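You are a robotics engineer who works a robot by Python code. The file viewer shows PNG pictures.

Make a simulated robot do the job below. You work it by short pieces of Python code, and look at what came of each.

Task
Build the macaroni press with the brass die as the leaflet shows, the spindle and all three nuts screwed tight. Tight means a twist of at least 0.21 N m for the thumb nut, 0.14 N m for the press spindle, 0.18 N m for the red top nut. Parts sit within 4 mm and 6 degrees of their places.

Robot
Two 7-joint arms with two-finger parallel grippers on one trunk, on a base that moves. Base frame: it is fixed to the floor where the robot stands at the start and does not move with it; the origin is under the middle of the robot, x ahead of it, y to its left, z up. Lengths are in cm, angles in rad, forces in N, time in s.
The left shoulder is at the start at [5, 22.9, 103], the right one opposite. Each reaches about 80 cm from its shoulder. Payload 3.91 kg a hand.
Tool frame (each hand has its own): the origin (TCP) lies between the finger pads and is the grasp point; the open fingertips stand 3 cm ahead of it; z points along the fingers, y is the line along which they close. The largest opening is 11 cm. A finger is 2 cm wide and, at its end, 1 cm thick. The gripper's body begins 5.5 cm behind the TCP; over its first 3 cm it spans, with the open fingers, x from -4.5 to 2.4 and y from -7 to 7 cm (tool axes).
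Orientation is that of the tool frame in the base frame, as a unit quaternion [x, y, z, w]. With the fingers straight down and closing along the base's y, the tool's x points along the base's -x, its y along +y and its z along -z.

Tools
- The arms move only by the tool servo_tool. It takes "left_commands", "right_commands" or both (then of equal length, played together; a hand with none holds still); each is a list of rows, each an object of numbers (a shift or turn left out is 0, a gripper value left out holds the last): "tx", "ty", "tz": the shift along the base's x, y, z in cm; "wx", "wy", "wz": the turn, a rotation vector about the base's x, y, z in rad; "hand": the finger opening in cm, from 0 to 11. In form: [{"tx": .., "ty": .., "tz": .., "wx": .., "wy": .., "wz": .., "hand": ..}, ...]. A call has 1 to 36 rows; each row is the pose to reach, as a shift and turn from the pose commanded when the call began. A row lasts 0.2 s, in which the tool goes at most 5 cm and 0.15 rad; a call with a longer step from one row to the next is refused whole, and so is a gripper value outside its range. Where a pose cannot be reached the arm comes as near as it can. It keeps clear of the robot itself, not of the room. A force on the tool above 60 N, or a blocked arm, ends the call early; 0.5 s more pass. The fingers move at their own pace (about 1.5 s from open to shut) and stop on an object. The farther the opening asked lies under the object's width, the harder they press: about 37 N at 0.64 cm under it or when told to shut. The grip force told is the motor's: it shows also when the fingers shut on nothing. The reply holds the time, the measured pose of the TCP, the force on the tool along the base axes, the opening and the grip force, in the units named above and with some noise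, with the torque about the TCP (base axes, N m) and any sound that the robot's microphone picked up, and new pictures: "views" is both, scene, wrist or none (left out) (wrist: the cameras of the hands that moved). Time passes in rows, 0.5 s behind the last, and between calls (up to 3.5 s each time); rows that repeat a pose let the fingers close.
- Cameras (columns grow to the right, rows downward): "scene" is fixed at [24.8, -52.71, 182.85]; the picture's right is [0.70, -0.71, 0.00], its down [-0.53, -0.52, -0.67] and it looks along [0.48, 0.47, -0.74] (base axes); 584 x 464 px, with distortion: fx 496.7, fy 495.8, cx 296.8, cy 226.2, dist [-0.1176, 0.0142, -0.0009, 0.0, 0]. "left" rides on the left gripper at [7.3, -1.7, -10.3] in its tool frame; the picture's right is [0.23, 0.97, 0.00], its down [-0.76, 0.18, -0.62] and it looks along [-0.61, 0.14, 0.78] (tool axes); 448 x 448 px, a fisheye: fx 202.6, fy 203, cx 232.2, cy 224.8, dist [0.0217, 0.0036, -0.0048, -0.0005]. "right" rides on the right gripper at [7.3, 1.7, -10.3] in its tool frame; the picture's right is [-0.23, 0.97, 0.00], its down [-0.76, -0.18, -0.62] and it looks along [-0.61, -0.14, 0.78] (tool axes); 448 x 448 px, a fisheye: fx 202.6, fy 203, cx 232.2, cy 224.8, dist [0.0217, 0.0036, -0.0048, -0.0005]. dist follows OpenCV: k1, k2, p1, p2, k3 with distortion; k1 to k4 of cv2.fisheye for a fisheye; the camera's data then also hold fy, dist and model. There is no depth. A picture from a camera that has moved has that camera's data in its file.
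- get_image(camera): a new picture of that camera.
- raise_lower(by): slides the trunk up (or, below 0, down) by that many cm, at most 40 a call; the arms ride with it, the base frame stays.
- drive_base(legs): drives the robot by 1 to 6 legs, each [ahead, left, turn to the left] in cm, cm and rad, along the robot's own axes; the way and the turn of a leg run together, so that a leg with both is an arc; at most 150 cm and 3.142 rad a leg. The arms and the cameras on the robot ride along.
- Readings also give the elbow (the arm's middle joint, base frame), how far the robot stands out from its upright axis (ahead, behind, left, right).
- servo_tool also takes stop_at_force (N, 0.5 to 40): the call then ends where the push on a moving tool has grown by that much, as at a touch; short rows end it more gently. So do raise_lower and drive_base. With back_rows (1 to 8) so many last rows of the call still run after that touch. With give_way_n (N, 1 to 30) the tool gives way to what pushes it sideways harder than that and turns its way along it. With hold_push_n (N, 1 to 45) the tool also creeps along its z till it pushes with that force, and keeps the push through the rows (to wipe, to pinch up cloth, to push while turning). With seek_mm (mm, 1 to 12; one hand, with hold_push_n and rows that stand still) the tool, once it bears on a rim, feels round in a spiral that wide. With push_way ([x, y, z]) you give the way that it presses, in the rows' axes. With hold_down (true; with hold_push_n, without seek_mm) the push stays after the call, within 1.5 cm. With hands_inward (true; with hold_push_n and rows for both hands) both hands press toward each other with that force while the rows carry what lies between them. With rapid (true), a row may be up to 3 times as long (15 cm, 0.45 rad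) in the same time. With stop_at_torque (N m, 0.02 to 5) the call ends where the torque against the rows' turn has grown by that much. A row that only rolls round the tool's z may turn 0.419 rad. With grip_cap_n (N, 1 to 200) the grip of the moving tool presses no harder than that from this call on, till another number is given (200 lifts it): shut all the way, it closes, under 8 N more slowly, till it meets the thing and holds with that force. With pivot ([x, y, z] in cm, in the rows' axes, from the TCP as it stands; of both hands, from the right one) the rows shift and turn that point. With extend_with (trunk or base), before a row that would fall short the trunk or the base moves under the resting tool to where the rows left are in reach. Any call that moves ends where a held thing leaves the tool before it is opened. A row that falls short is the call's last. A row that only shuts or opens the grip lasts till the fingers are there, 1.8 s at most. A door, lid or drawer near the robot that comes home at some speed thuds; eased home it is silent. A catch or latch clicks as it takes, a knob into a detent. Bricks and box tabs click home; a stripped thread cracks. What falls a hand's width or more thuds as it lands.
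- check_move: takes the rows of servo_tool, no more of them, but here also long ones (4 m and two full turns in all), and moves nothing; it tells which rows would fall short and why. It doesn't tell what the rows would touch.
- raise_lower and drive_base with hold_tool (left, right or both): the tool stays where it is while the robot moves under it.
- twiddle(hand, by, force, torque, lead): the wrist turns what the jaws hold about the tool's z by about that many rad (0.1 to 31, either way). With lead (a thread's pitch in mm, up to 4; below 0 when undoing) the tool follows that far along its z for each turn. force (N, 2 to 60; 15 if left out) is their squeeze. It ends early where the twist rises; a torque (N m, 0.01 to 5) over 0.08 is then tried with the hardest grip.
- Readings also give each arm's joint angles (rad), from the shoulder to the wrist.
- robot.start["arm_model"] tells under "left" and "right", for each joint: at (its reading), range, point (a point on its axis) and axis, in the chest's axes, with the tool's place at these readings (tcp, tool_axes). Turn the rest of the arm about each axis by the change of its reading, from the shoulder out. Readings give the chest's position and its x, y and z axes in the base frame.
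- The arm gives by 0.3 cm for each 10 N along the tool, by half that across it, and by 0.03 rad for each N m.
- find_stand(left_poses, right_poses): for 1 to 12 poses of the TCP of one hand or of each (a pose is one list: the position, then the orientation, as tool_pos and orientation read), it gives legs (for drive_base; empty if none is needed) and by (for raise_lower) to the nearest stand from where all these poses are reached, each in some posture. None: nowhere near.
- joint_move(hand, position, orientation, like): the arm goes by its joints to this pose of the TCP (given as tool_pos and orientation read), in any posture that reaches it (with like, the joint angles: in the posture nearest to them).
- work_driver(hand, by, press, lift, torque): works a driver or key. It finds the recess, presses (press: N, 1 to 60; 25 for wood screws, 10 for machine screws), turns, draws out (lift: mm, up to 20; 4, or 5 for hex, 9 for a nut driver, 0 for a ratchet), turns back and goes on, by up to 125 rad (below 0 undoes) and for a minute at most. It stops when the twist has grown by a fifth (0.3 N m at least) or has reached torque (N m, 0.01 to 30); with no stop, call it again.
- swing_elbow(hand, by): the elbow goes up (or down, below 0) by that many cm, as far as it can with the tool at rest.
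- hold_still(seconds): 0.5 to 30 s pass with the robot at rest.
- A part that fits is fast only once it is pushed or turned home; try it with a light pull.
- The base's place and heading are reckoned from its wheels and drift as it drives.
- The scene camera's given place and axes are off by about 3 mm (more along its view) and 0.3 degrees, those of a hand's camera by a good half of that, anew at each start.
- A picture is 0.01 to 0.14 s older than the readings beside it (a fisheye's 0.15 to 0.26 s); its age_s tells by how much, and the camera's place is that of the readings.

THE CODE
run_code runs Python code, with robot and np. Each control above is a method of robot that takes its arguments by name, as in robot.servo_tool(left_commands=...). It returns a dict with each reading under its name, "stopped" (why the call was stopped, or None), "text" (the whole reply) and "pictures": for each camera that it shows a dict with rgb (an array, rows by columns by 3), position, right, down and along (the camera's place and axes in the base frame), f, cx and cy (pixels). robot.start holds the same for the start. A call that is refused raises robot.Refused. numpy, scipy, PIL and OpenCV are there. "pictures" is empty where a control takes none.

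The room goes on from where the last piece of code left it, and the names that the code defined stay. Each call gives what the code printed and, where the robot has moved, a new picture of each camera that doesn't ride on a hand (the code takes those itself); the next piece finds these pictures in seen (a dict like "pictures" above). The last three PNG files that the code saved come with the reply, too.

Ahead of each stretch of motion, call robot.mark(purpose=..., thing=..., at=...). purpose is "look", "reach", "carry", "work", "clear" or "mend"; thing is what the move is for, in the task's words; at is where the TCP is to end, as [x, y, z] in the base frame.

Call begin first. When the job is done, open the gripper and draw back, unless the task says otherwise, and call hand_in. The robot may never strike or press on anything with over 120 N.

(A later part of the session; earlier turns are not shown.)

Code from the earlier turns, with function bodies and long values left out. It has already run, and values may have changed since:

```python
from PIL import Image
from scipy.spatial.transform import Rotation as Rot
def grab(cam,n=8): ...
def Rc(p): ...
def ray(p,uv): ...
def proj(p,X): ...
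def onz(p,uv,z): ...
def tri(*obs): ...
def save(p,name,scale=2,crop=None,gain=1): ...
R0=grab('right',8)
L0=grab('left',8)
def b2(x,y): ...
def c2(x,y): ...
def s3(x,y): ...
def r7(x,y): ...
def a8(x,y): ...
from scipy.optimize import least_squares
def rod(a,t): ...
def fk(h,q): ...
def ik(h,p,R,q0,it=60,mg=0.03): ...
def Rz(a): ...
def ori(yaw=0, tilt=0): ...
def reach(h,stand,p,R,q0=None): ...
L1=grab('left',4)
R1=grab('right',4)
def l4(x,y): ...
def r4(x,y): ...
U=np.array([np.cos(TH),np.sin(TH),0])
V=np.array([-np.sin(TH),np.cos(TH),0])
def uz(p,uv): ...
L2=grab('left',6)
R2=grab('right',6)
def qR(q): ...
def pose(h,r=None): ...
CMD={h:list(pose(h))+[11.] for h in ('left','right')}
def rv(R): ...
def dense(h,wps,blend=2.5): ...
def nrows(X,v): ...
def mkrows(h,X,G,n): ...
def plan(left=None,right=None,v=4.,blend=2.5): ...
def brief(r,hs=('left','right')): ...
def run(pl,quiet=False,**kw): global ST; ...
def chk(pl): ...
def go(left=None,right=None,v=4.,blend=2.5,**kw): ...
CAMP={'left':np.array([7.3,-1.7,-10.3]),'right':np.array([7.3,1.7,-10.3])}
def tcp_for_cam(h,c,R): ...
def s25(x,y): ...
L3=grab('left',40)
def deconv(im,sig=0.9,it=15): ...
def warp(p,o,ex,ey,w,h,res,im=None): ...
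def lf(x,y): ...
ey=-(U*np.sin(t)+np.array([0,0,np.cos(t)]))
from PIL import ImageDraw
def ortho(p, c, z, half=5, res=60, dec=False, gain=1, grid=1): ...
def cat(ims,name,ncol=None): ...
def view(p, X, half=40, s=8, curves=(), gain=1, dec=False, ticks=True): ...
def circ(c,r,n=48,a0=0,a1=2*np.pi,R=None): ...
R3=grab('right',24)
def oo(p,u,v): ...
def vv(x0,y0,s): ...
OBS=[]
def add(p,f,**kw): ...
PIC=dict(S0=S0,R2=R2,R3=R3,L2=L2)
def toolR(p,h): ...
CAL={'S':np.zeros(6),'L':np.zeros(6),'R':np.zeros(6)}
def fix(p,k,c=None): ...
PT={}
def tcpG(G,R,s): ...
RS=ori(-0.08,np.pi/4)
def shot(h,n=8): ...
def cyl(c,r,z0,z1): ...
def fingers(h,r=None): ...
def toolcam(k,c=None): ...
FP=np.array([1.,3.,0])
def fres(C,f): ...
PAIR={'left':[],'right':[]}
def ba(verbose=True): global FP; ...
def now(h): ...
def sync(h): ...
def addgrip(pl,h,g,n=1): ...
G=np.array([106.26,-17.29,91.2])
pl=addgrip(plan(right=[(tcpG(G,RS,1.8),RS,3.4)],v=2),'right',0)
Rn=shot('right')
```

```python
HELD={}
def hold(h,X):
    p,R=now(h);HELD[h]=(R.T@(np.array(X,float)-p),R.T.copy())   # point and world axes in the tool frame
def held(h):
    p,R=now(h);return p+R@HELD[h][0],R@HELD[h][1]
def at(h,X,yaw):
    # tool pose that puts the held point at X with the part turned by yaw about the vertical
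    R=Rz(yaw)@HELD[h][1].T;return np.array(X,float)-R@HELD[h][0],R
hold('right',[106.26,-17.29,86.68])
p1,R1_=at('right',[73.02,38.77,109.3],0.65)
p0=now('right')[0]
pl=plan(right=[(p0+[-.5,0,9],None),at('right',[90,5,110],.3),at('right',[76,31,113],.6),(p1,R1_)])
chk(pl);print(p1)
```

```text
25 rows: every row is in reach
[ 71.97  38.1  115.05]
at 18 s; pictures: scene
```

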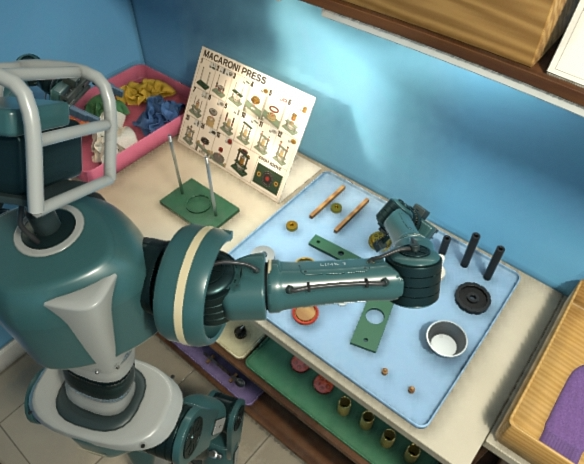

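```python
robot.mark(purpose='carry',thing='short sleeve',at=[72.0,38.1,93.6])
r=run(pl)
Rn=shot('right');Ln=shot('left');print(Rn['name'],Ln['name'])
b,Rb=held('right');print(b,np.degrees(rv(Rb)))
def tube(b,Rb,r,L): return [circ(b,r,R=Rb),circ(b+Rb[:,2]*L,r,R=Rb)]
def rodc(n): return [circ([*PT[n+'t'][:2],z],.4,16) for z in (107.87,104,98,92,87.7)]
cv=tube(b,Rb,.9,5.4)+rodc('rL')
cat([view(Rn,b,(50,90),7,cv,gain=1.3),view(Ln,b,(35,45),14,cv,gain=1.3,dec=True)],'a.png')
save(Rn,'b.png',2)
```

```text
right [71.81, 38.28, 114.98] [-0.26, 0.888, 0.113, 0.363] F [0.0, 0.1, 0.0] T [0.0, -0.01, 0.01] gap 1.83 28.5 q [1.911, 0.051, -1.71, 1.552, -2.011, 1.393, -1.578] elb [71.99, 3.32, 131.22]
t 23.6 chest [31.04, 3.91, 121.0] stopped: None ["right joints allow a turn about the tool's z of: [5.061, -1.396]", 'stops so far: 1']
R6 L5
[ 73.02  38.95 109.26] [ 0.41  0.24 37.39]
view origin 169 54 scale 7
view origin 197 101 scale 14
at 24 s; pictures: scene, a.png, b.png
```

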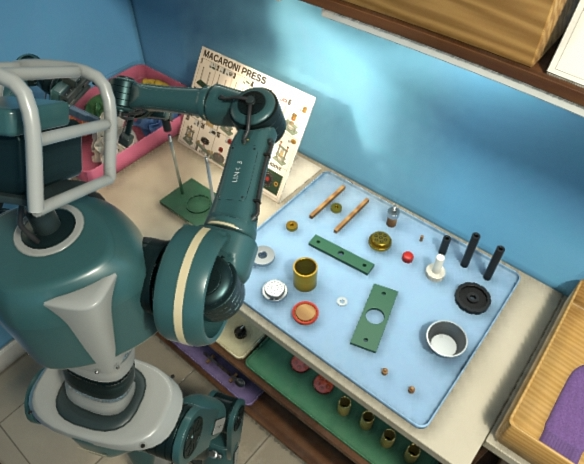

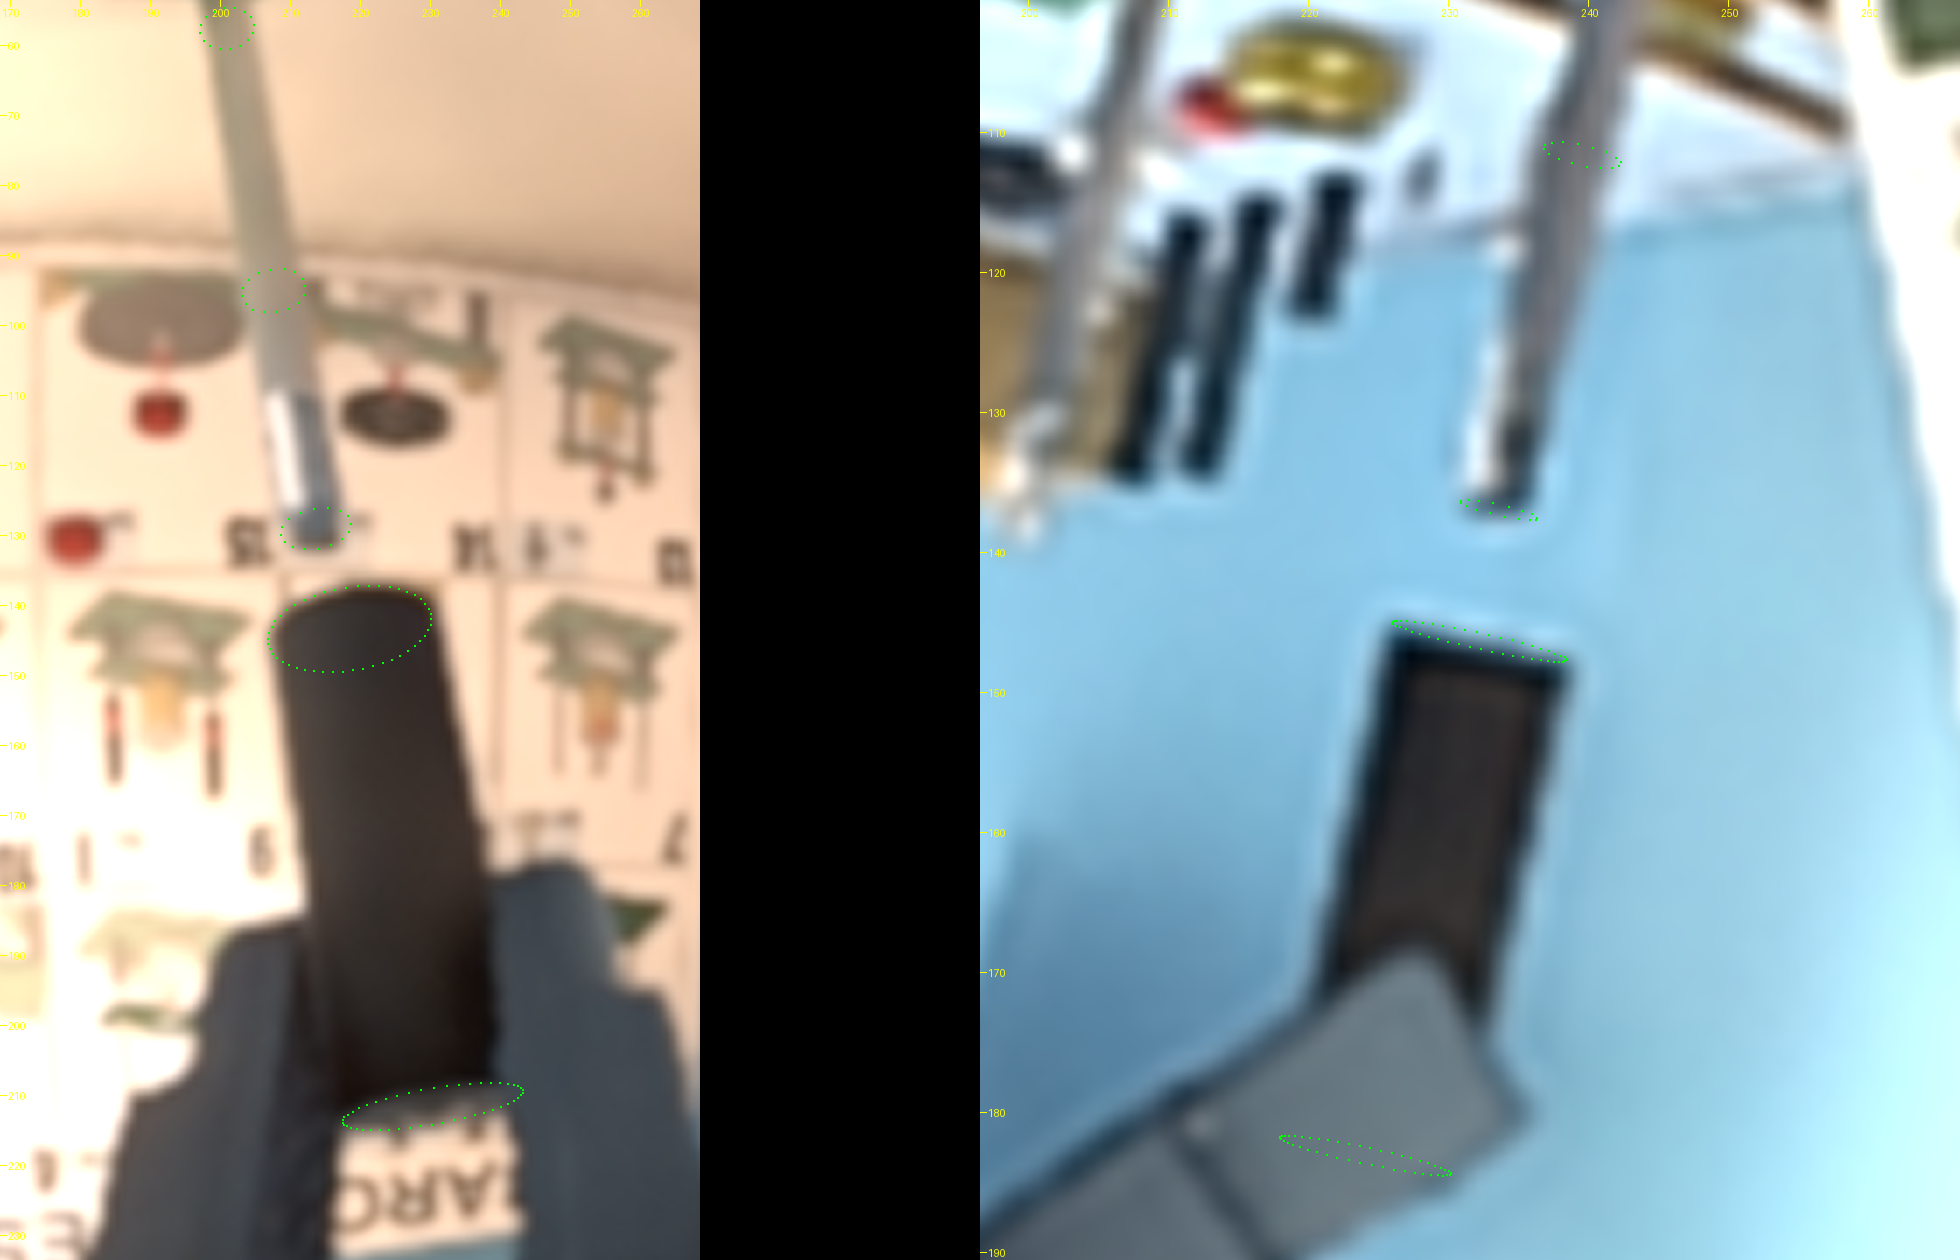

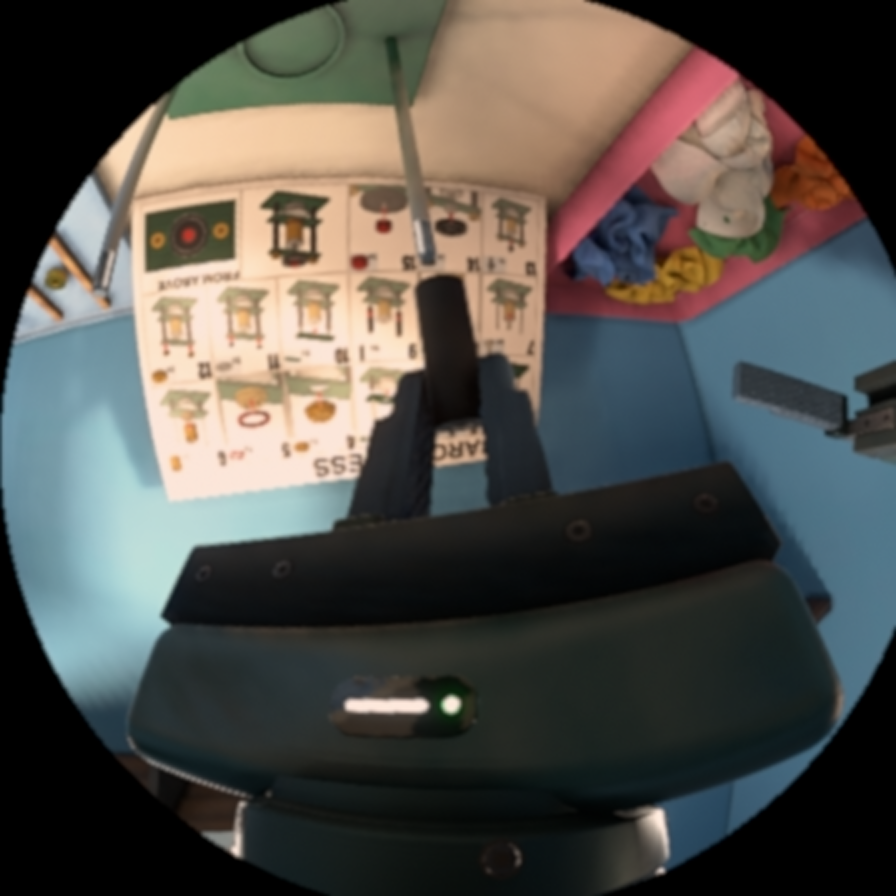

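```python
ROD={'L':np.array([73.02,38.74]),'R':np.array([74.3,25.7])}
sync('right')
pl=plan(right=[at('right',[*ROD['L'],108.6],.65),at('right',[*ROD['L'],104],.65)],v=.6,blend=.3)
r=run(pl,stop_at_force=6)
print(held('right')[0])
```

```text
right [71.74, 38.15, 109.71] [-0.259, 0.887, 0.107, 0.366] F [-1.9, 2.1, 0.4] T [0.06, 0.07, 0.04] gap 1.83 28.0 q [1.838, 0.04, -1.789, 1.587, -2.103, 1.36, -1.491] elb [72.62, 3.72, 128.71]
t 26.3 chest [31.01, 3.95, 121.0] stopped: None ["right joints allow a turn about the tool's z of: [5.061, -1.571]", 'stops so far: 1']
[ 73.03  38.59 104.12]
at 26 s; pictures: scene
```

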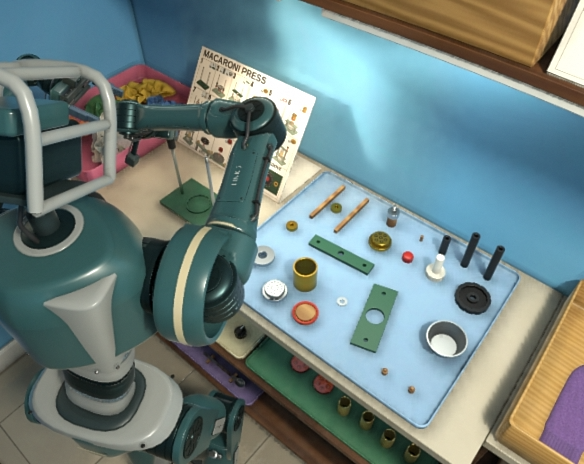

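```python
def rel(h,d,**kw): return (CMD[h][0]+np.array(d,float),None,kw.get('g'))
pl=plan(right=[rel('right',[-.04,.1,-1]),rel('right',[-.04,.1,-16.7])],v=.8,blend=.3)
chk(pl)
r=run(pl,stop_at_force=6)
print(held('right')[0])
Rn=shot('right');Ln=shot('left');save(Rn,'b.png',2);save(Ln['rgb'][::-1,::-1],'a.png',3,(0,150,448,448))
```

```text
27 rows: every row is in reach
right [71.84, 38.13, 93.61] [-0.259, 0.887, 0.107, 0.366] F [-0.6, -0.3, 0.3] T [0.02, -0.01, -0.02] gap 1.82 28.3 q [1.56, -0.04, -2.016, 1.48, -2.389, 1.215, -1.29] elb [71.76, 6.17, 119.7]
t 34.1 chest [31.03, 3.91, 121.0] stopped: stopped in row 27 (right hand): the force on the tool changed by as much as was asked; the commanded pose now lies on the row's line, as far along as the tool got ["right joints allow a turn about the tool's z of: [4.712, -2.094]", 'stops so far: 1', "stopped in row 27 (right hand): the force on the tool changed by as much as was asked; the commanded pose now lies on the row's line, as far along as the tool got"]
[72.87 38.73 87.81]
at 34 s; pictures: scene, b.png, a.png
```

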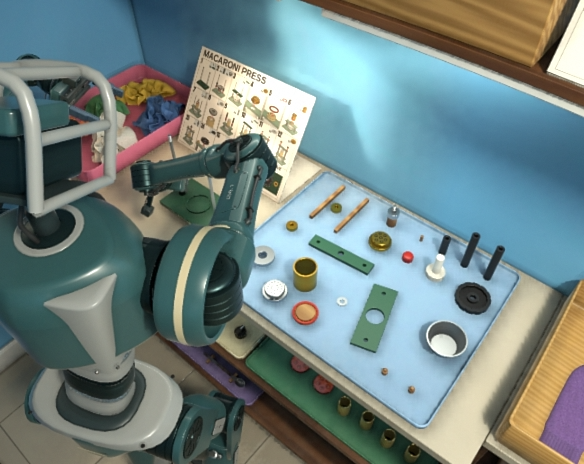

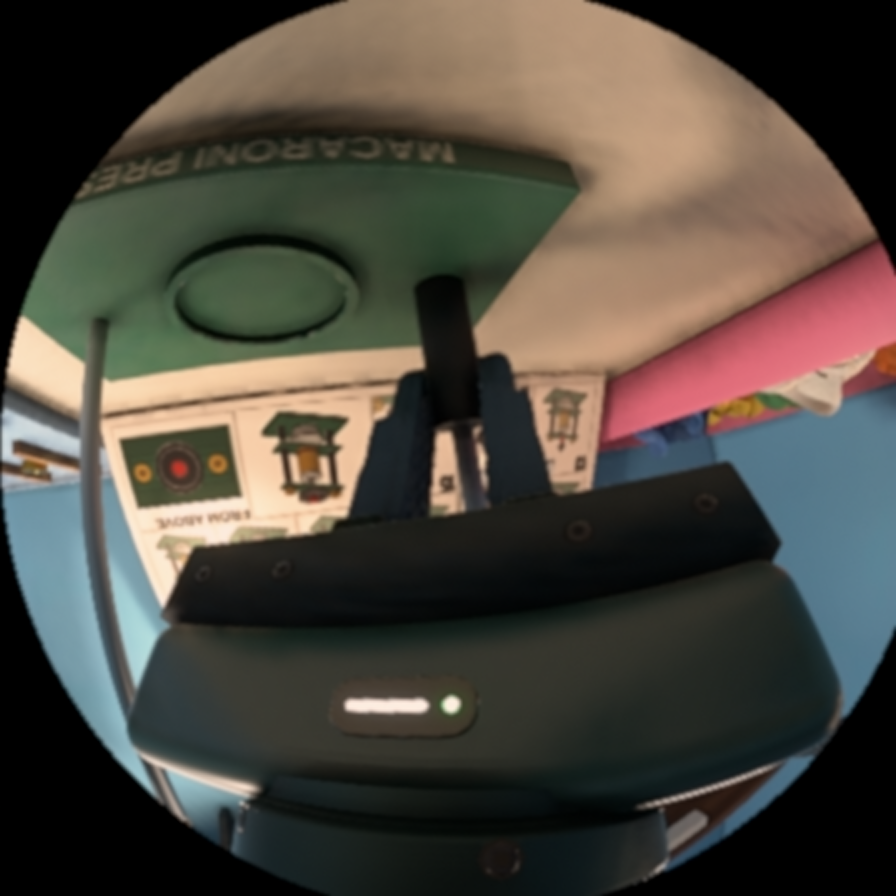

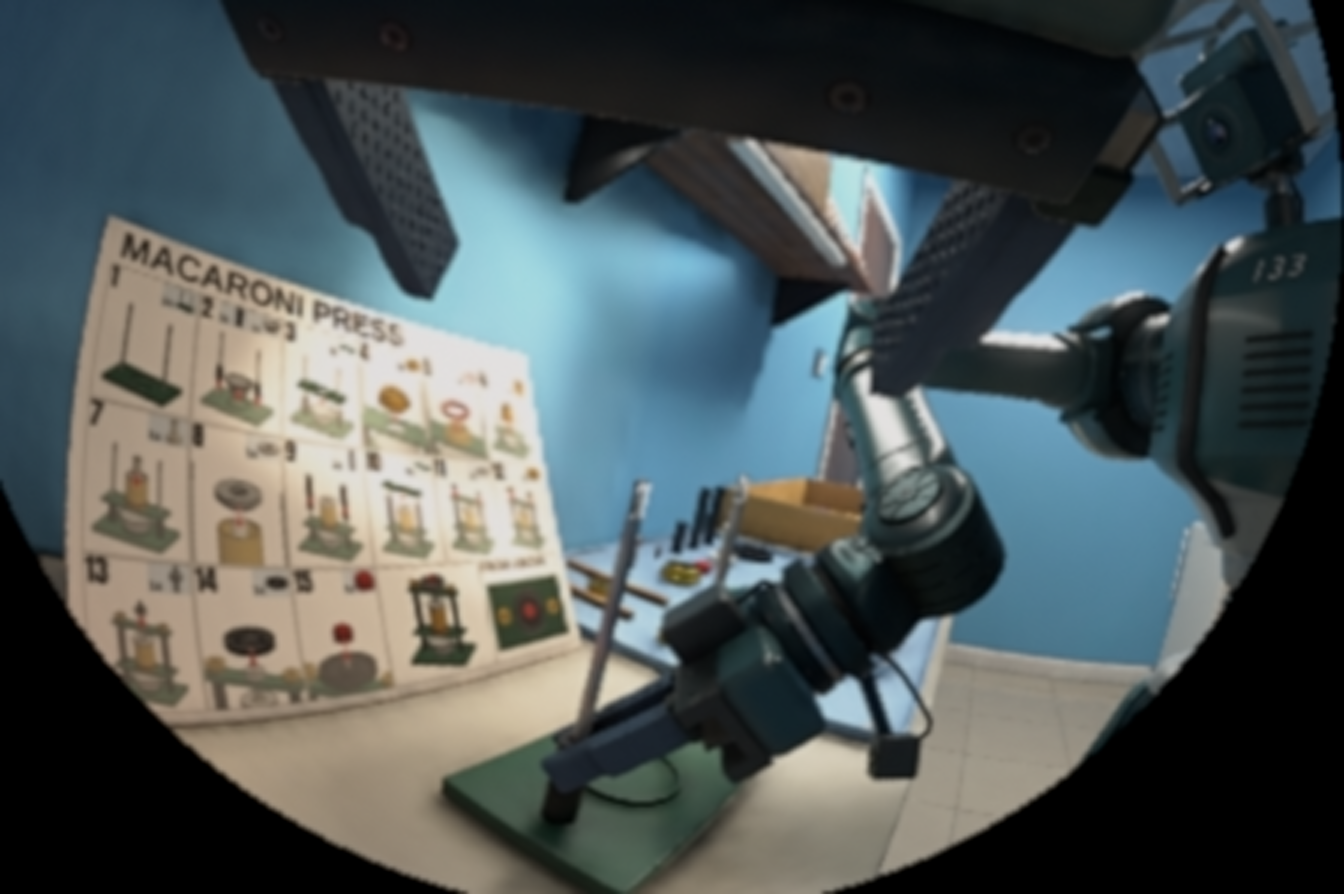

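```python
def F(n): return fix(PIC[n],n[0])
p,R=now('right')
W=warp(Ln,p+R@[-8,0,5],R@[0,0,-1],R@[1,0,0],28,20,40)
I=Image.fromarray(np.clip(W*1.8,0,255).astype(np.uint8));d=ImageDraw.Draw(I)
for z in range(5,-23,-1):
    for x in range(-8,12): u=(5-z)*40;v=(x+8)*40;d.rectangle([u-1,v-1,u+1,v+1],fill=(255,0,255) if x*z else (255,255,0))
I.save('a.png')
C=(ROD['L']+ROD['R'])/2;print(C)
cv=[circ([*ROD['R'],z],.4,16) for z in (107.87,104,98,92,87.75)]+[circ([*C,88.05],r_,90) for r_ in(3.1,3.4)]
cat([view(F('R7'),(110,175),(90,70),6,cv,gain=1.5),view(F('R6'),(100,80),(75,80),6,cv,gain=1.2)],'b.png')
```

```text
[73.66 32.22]
view origin 20 105 scale 6
view origin 25 0 scale 6
at 34 s; pictures: a.png
```

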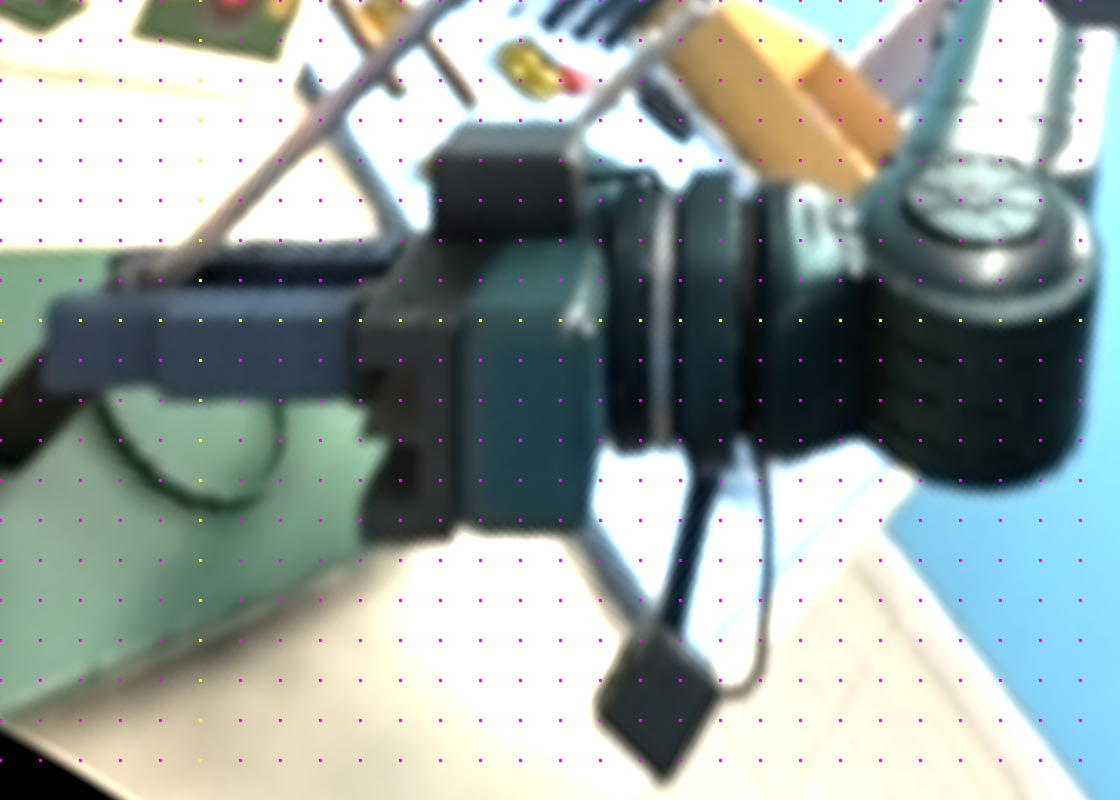

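View /workdir/runs/start0/b.png

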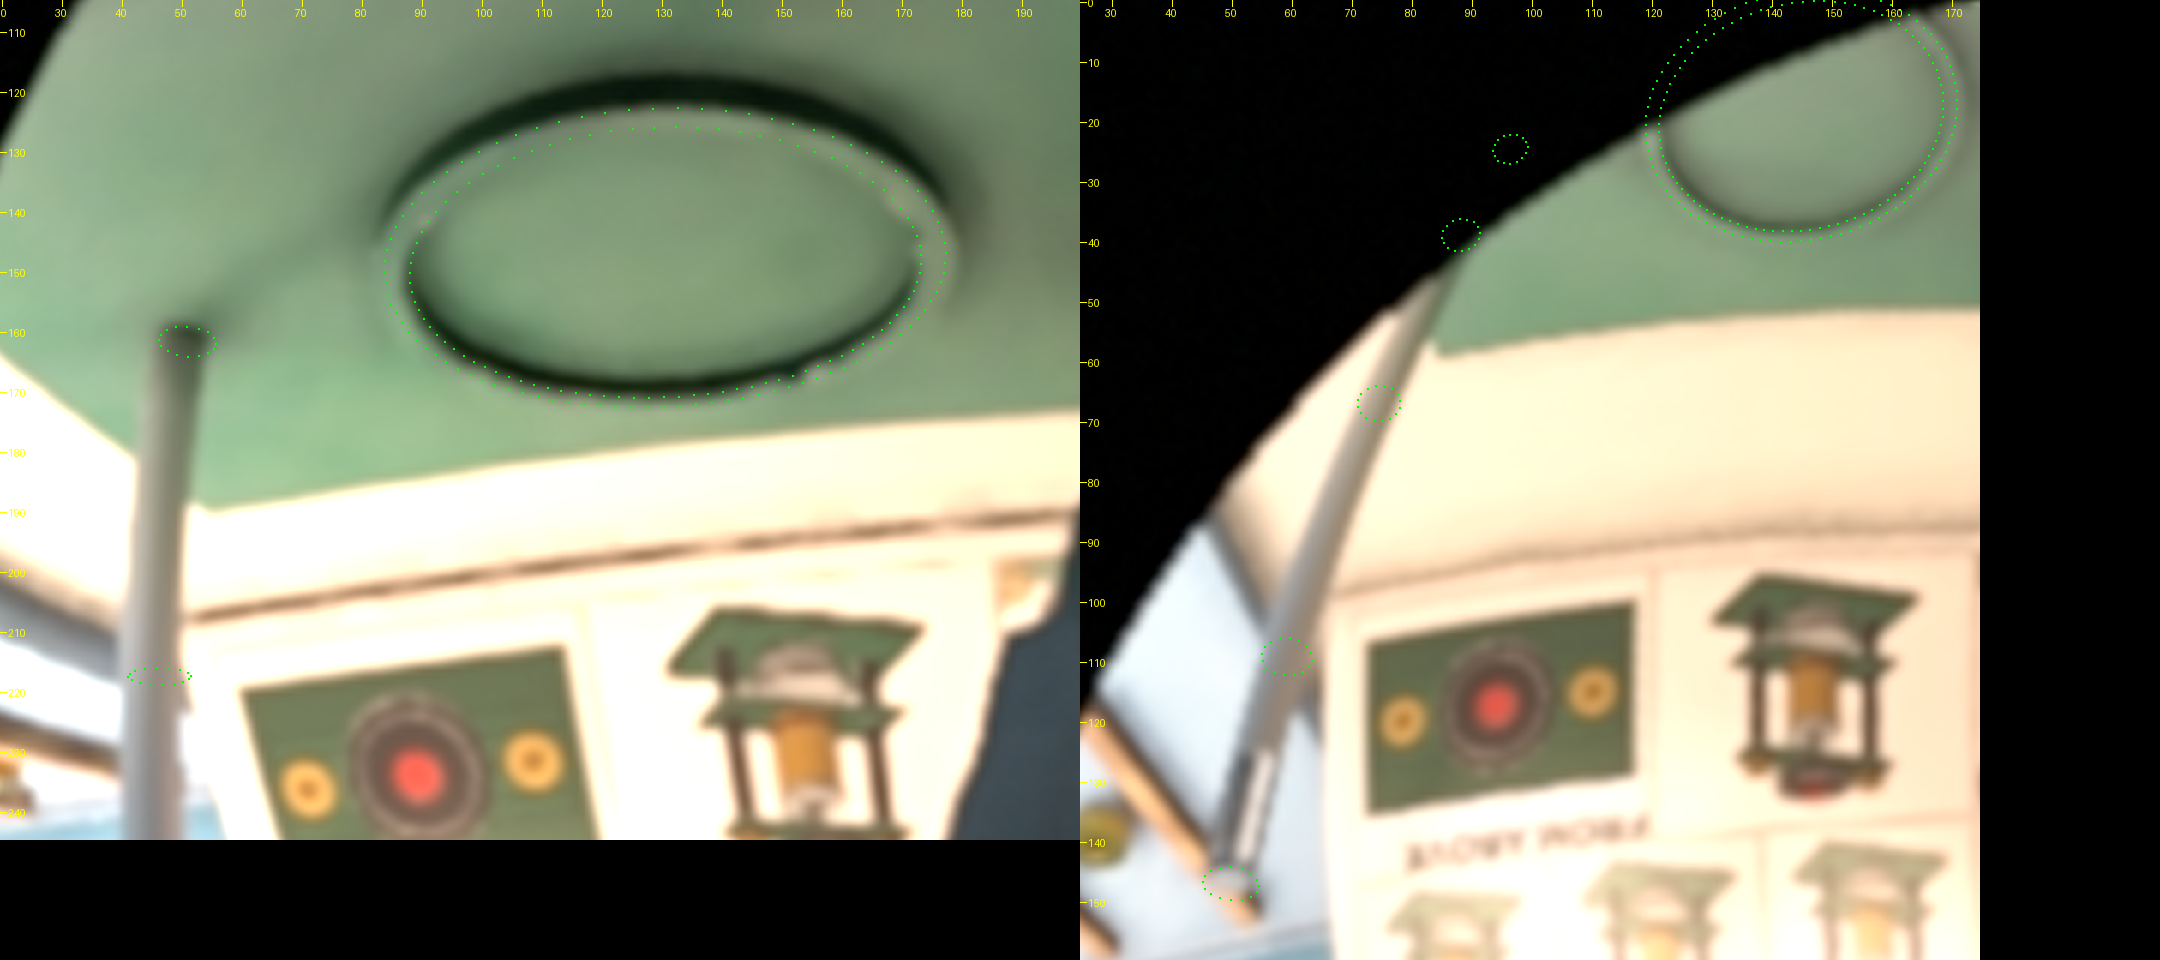

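```python
ROD['R']=np.array([74.25,25.67])
def opengrip(h,g,**kw):
    return run({h+'_commands':[dict(hand=g)]},quiet=True,**kw)
def seq(h,first,wps,v=4.,blend=2.5):
    # open the fingers in one row, then go on, all in one call
    CMD[h][2]=first
    pl=plan(**{h:wps},v=v,blend=blend);k=h+'_commands';pl[k]=[dict(tx=0.,ty=0.,tz=0.,hand=first)]+pl[k];return pl
p,R=now('right');CMD['right'][0]=p;CMD['right'][1]=R
G=np.array([106.79,-23.45,91.2])
pl=seq('right',3.7,[(p-7*R[:,2],None),([67,32,116],ori(.5,np.pi/4)),([82,8,117],ori(.2,np.pi/4)),(tcpG(G,RS,14),RS),(tcpG(G,RS,6),RS)],v=4.5)
chk(pl)
```

```text
29 rows: every row is in reach
at 34 s; pictures: scene
```

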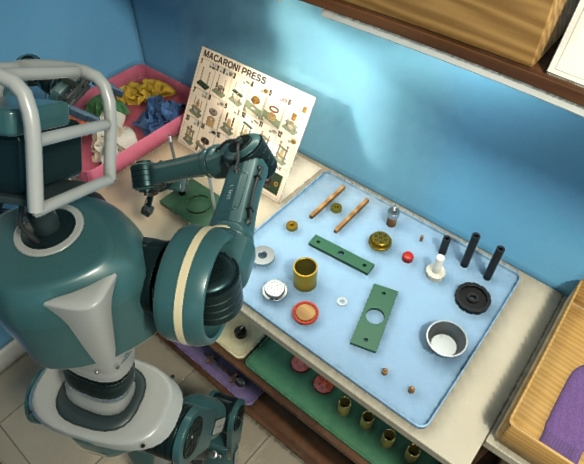

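```python
TZ=86.7
def cpts(c,r,z0,z1):
    o=[circ([c[0],c[1],z],r,max(8,int(r*14))) for z in np.linspace(z0,z1,max(2,int((z1-z0)/.5)+1))]
    o+=[circ([c[0],c[1],z1],rr,max(4,int(rr*14))) for rr in np.arange(0.05,r,.6)]
    return np.concatenate(o)
def ppts(o,a,b,st=1.):
    a=np.array(a,float);b=np.array(b,float)
    return (np.array(o)+np.linspace(0,1,int(np.linalg.norm(a)/st)+2)[:,None,None]*a+np.linspace(0,1,int(np.linalg.norm(b)/st)+2)[None,:,None]*b).reshape(-1,3)
SC={'rodL':cpts(ROD['L'],.4,87.7,107.9),'rodR':cpts(ROD['R'],.4,87.7,107.9),'slL':cpts(ROD['L'],.9,87.7,93.15),
 'base':ppts(PT['cFR'],PT['cFL']-PT['cFR'],PT['cBR']-PT['cFR']),
 'leaflet':ppts([90.5,18,86],V*43,-ey*31),'table':ppts([62,-56,86.4],V*150,U*52,1.5),'wall':ppts([116,-56,86.4],V*150,[0,0,55],2),
 'shelf':ppts([96,-56,141],V*150,U*20,2),'basket':ppts([55,58,97],V*38,U*52,2),
 'sh2':cpts(PT['sh2'],.9,TZ,92.1),'lg1':cpts(PT['lg1'],.9,TZ,97.6),'lg2':cpts(PT['lg2'],.9,TZ,97.6),
 'piston':np.r_[cpts(PT['pis'],1.05,TZ,93.45),cpts(PT['pis'],2.3,TZ,88)],'spindle':cpts([105.2,-8.5],1.5,TZ,93.6),'wheel':cpts(PT['wh'],4.2,TZ,88.2),'pan':cpts(PT['pan'],4.5,TZ,90.5),
 'red':cpts([98.4,-18.5],1.3,TZ,88.6),'die':cpts(PT['die'],3,TZ,89.4),'barrel':cpts(PT['bar'],2.8,TZ,93),'steel':cpts([68.7,-2.6],3,TZ,89.4),'seal':cpts(PT['seal'],3,TZ,88),'lid':cpts(PT['lid'],3,TZ,88.3),
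 'n1':cpts(PT['n1'],1.55,TZ,88.1),'n2':cpts(PT['n2'],1.55,TZ,88.2)}
def handboxes(h,g):
    s=1 if h=='right' else -1;g=g/2
    return {'tip+':[-1,1,g,g+1,1,3],'tip-':[-1,1,-g-1,-g,1,3],'fin+':[-1.2,1.2,g,g+1.8,-5.5,1],'fin-':[-1.2,1.2,-g-1.8,-g,-5.5,1],'body':[-2.4,2.4,-7,7,-10,-5.5],'motor':[-4.5,-2,-2,2,-9.7,-5.8],
     'wrist':[-3.4,3.4,-3.4,3.4,-16,-10],'j6':[-4.5,4.5,-4.5,4.5,-23,-15],'cam':[6.6,10.2,s*1.7-1.7,s*1.7+1.7,-13.2,-9.6],'brk':[3,7,s*1.2-1.2,s*1.2+1.2,-14,-11]}
def clear1(h,p,R,g,skip=()):
    out={}
    for n,P in SC.items():
        if n in skip: continue
        Q=(P-p)@R;Q=Q[np.abs(Q-[0,0,-10]).max(1)<20]
        if not len(Q): continue
        for bn,b in handboxes(h,g).items():
            b=np.array(b).reshape(3,2);d=np.maximum(b[:,0]-Q,Q-b[:,1]);d=(np.linalg.norm(np.maximum(d,0),axis=1)+np.minimum(d.max(1),0)).min()
            if n not in out or d<out[n][0]: out[n]=(d,bn)
    return out
def clear(pl,lim=3,skip=(),gap=None):
    for k,rows in pl.items():
        h=k.split('_')[0];p,R,g=CMD[h];best={};last=np.zeros(6)
        for i,row in enumerate(rows):
            x=np.array([row.get(a,0) for a in('tx','ty','tz','wx','wy','wz')]);g=row.get('hand',g)
            for f in(.33,.67,1):
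                y=last+(x-last)*f
                for n,(d,bn) in clear1(h,p+y[:3],Rot.from_rotvec(y[3:]).as_matrix()@R,gap or g,skip).items():
                    if n not in best or d<best[n][0]: best[n]=(round(float(d),1),bn,i+1)
            last=x
        print(h,'clearances',{n:v for n,v in sorted(best.items(),key=lambda a:a[1][0]) if v[0]<lim})
clear(pl,5)
```

```text
right clearances {'slL': (0.8, 'tip-', 1), 'rodL': (1.4, 'tip-', 3), 'piston': (1.4, 'fin-', 29), 'sh2': (2.3, 'tip-', 29), 'base': (3.0, 'tip+', 1), 'lg1': (3.3, 'tip-', 29), 'table': (4.3, 'tip-', 1), 'rodR': (4.4, 'body', 4)}
at 34 s; pictures: none, as the robot has not moved
```

```python
robot.mark(purpose='reach',thing='second short sleeve',at=[105.5,-23.35,92.5])
r=run(pl)
Rn=shot('right');print(Rn['name'])
view(Rn,(224,150),(130,90),6,curves=cyl(PT['sh2'],.9,TZ,92.1)+cyl(PT['lg1'],.9,TZ,97.6)+cyl(PT['pis'],1.05,88,93.43),gain=1.2).save('a.png')
sync('right')
pl=addgrip(plan(right=[(tcpG(G,RS,1.8),RS,3.4)],v=2),'right',0);clear(pl,3,gap=3.5)
```

```text
right [102.51, -22.85, 95.3] [0.034, 0.923, -0.016, 0.382] F [0.1, -0.1, 0.1] T [0.02, 0.01, -0.01] gap 3.73 0.0 q [1.674, 1.532, -2.065, 1.635, -2.402, 0.723, -1.904] elb [66.35, -37.56, 120.03]
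t 40.6 chest [30.82, 4.06, 120.83] stopped: None ["right joints allow a turn about the tool's z of: [4.887, -1.047]", 'stops so far: 1']
R8
view origin 94 60 scale 6
right clearances {'sh2': (0.8, 'tip-', 2), 'piston': (1.2, 'body', 3), 'lg1': (1.9, 'fin-', 4)}
at 41 s; pictures: scene, a.png
```

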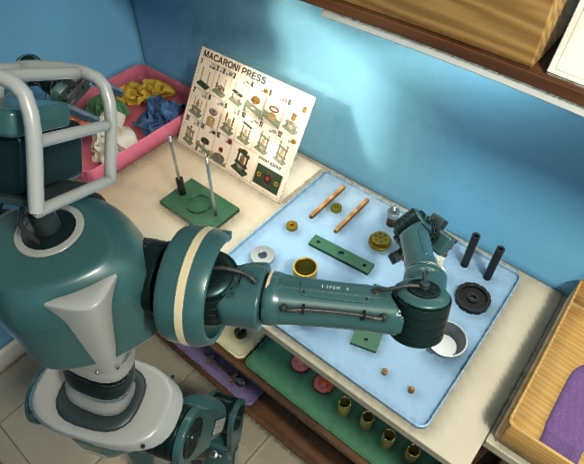

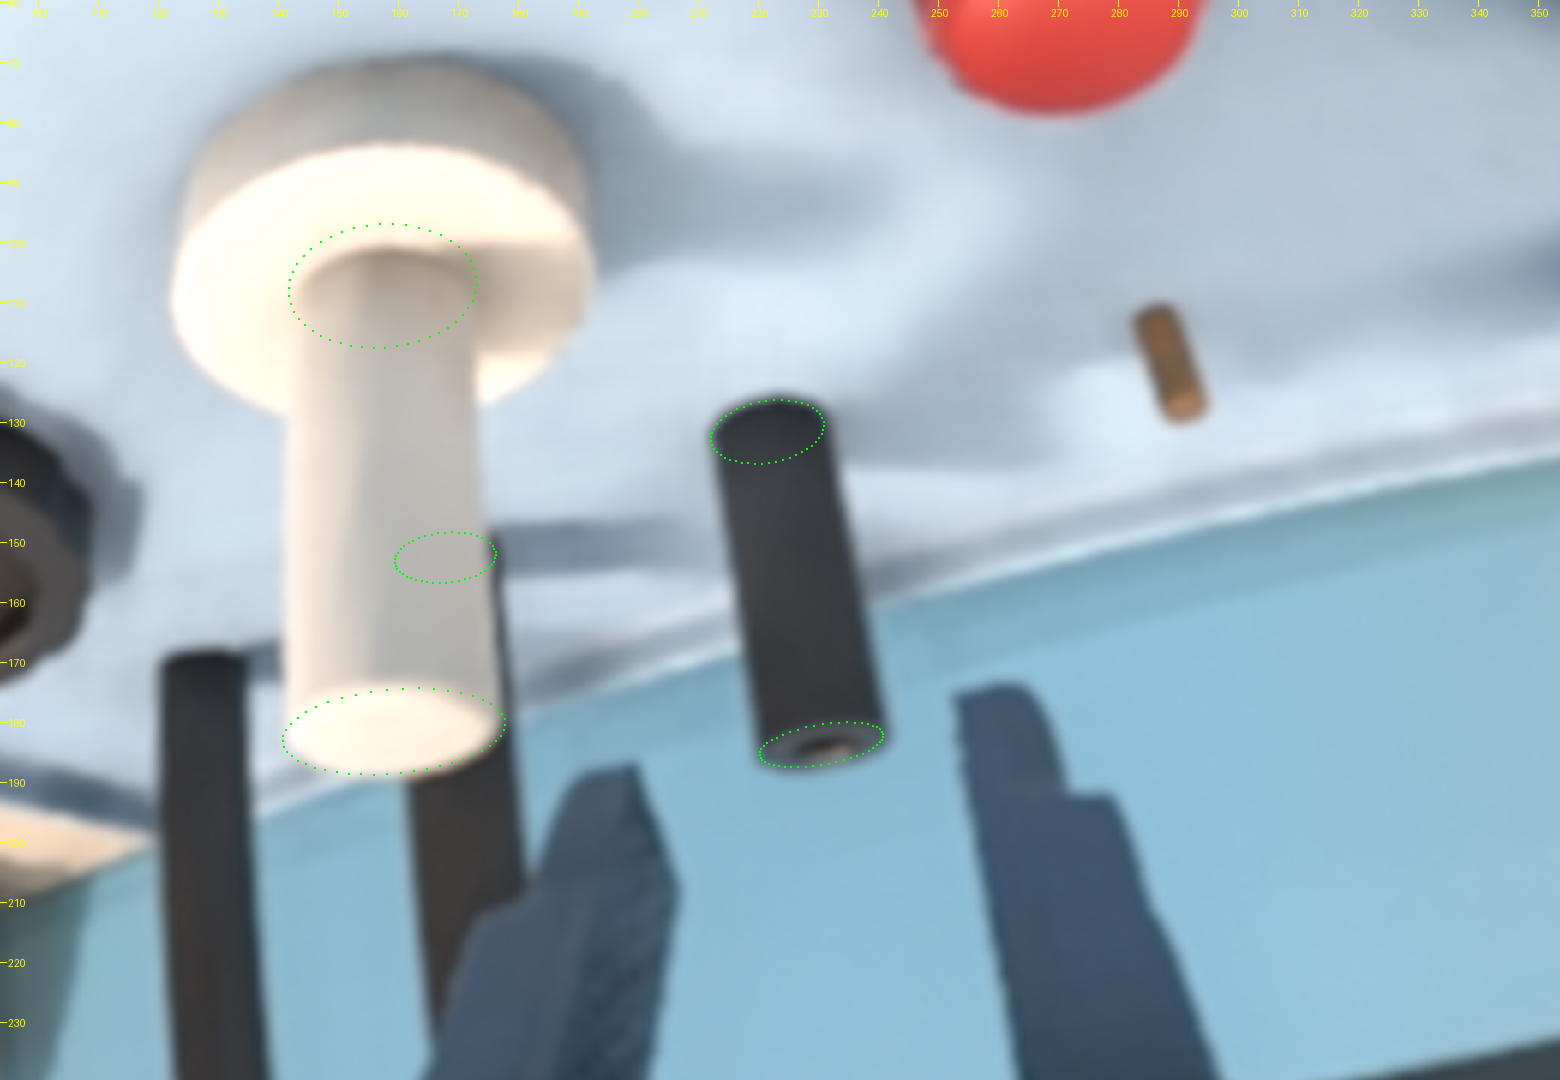

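```python
r=run(pl,grip_cap_n=30)
assert 1.6<r['right_finger_gap']<2
hold('right',[106.79,-23.45,86.7]);del SC['sh2']
Rg=shot('right',4)
p0=now('right')[0]
robot.mark(purpose='carry',thing='second short sleeve',at=[73.1,25.1,93.6])
pl=plan(right=[(p0+[0,0,8],None),at('right',[92,-5,108],.25),at('right',[77,20,112],.5),at('right',[*ROD['R'],109.2],.55)],blend=2)
clear(pl);chk(pl)
r=run(pl)
def rodc(n,zs=(107.87,104,98,92,87.7)): return [circ([*ROD[n],z],.37,16) for z in zs]
Rn=shot('right');Ln=shot('left');print(Rn['name'],Ln['name'])
b,Rb=held('right');print(b,np.degrees(rv(Rb)))
cv=tube(b,Rb,.9,5.4)+rodc('R')
cat([view(Rn,b,(50,80),7,cv,gain=1.3),view(Ln,b,(30,35),16,cv,gain=1.3,dec=True)],'a.png')
```

```text
right [105.53, -23.17, 92.3] [0.041, 0.923, -0.014, 0.381] F [-0.7, -0.2, 0.6] T [-0.01, 0.0, 0.01] gap 1.83 29.5 q [1.592, 1.412, -2.093, 1.449, -2.379, 0.592, -1.848] elb [69.17, -34.87, 119.8]
t 42.5 chest [30.83, 4.06, 120.83] stopped: None ["right joints allow a turn about the tool's z of: [4.887, -1.222]", 'stops so far: 1']
right clearances {'piston': (1.5, 'body', 1)}
23 rows: every row is in reach
right [73.48, 25.29, 114.71] [-0.211, 0.9, 0.093, 0.369] F [0.3, -0.3, 0.7] T [-0.02, 0.0, -0.01] gap 1.83 29.4 q [1.957, 0.403, -1.705, 2.026, -2.021, 1.538, -1.398] elb [75.74, -6.87, 131.84]
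t 47.6 chest [30.91, 4.09, 120.9] stopped: None ["right joints allow a turn about the tool's z of: [4.712, -1.745]", 'stops so far: 1']
R10 L7
[ 74.4  25.6 109.1] [ 0.1   0.25 31.49]
view origin 169 62 scale 7
view origin 169 110 scale 16
at 48 s; pictures: scene, a.png
```

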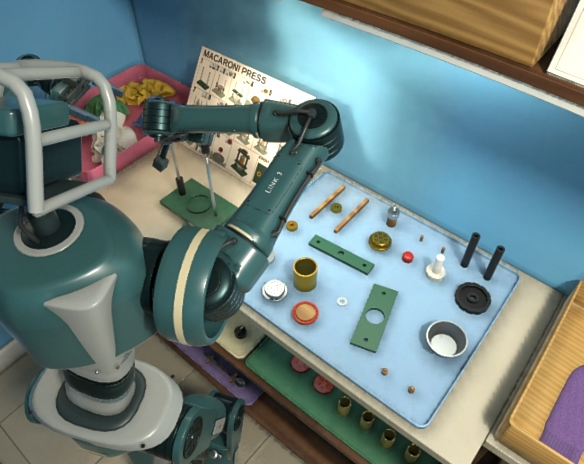

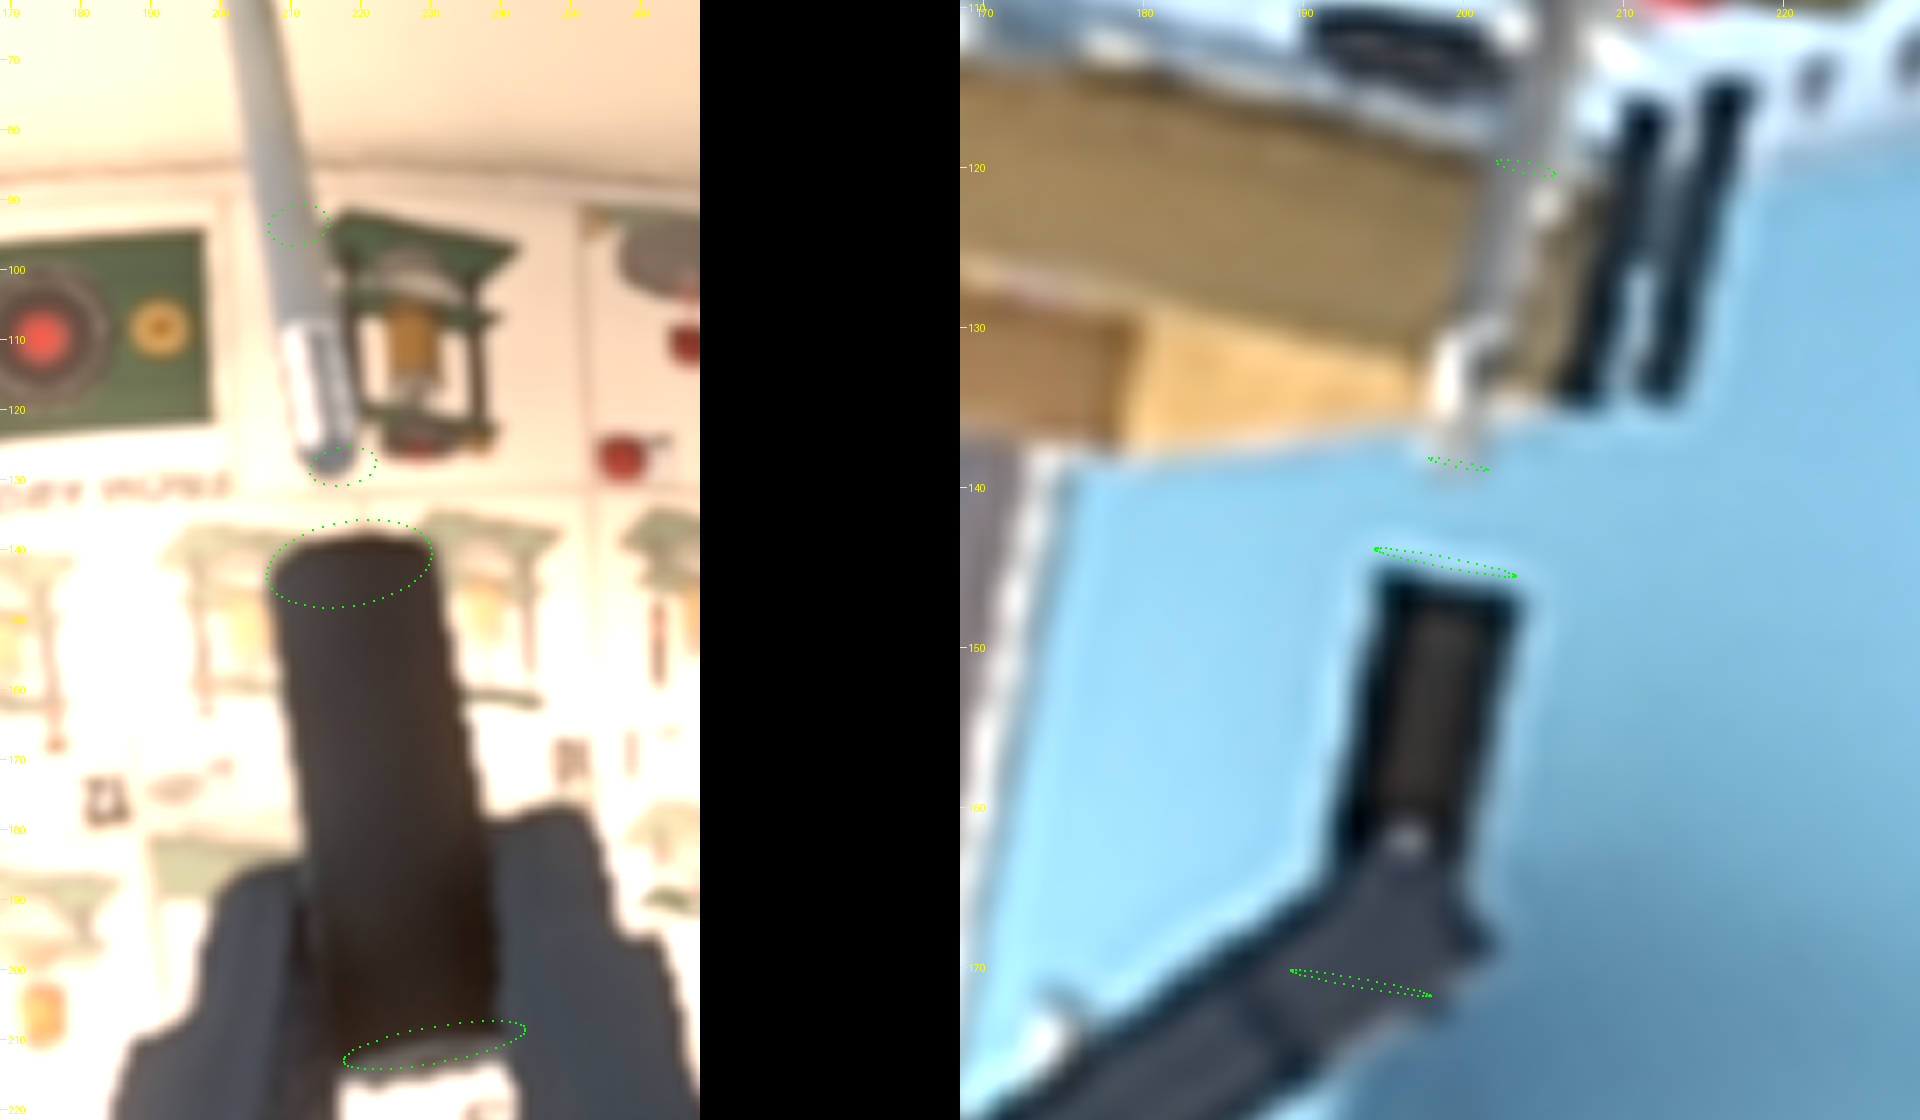

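```python
ROD['R']=np.array([74.30,25.58])
pl=plan(right=[rel('right',[-.09,-.04,-.6]),rel('right',[-.09,-.04,-21.7])],v=.8,blend=.3)
clear(pl,2)
r=run(pl,stop_at_force=6)
print(held('right')[0])
Rn=shot('right');print(Rn['name']);save(Rn,'b.png',2)
```

```text
right clearances {'rodR': (-0.4, 'tip+', 34)}
right [73.25, 25.06, 113.29] [-0.211, 0.9, 0.093, 0.369] F [-0.8, -0.4, -0.1] T [-0.02, 0.04, 0.03] gap 1.83 28.5 q [1.932, 0.4, -1.726, 2.042, -2.053, 1.532, -1.37] elb [75.89, -6.88, 131.19]
t 49.4 chest [30.9, 4.09, 120.9] stopped: stopped in row 6 (right hand): the force on the tool changed by as much as was asked; the commanded pose now lies on the row's line, as far along as the tool got ["right joints allow a turn about the tool's z of: [4.712, -1.745]", 'stops so far: 1', "stopped in row 6 (right hand): the force on the tool changed by as much as was asked; the commanded pose now lies on the row's line, as far along as the tool got"]
[ 74.23  25.53 107.76]
R11
at 49 s; pictures: scene, b.png
```

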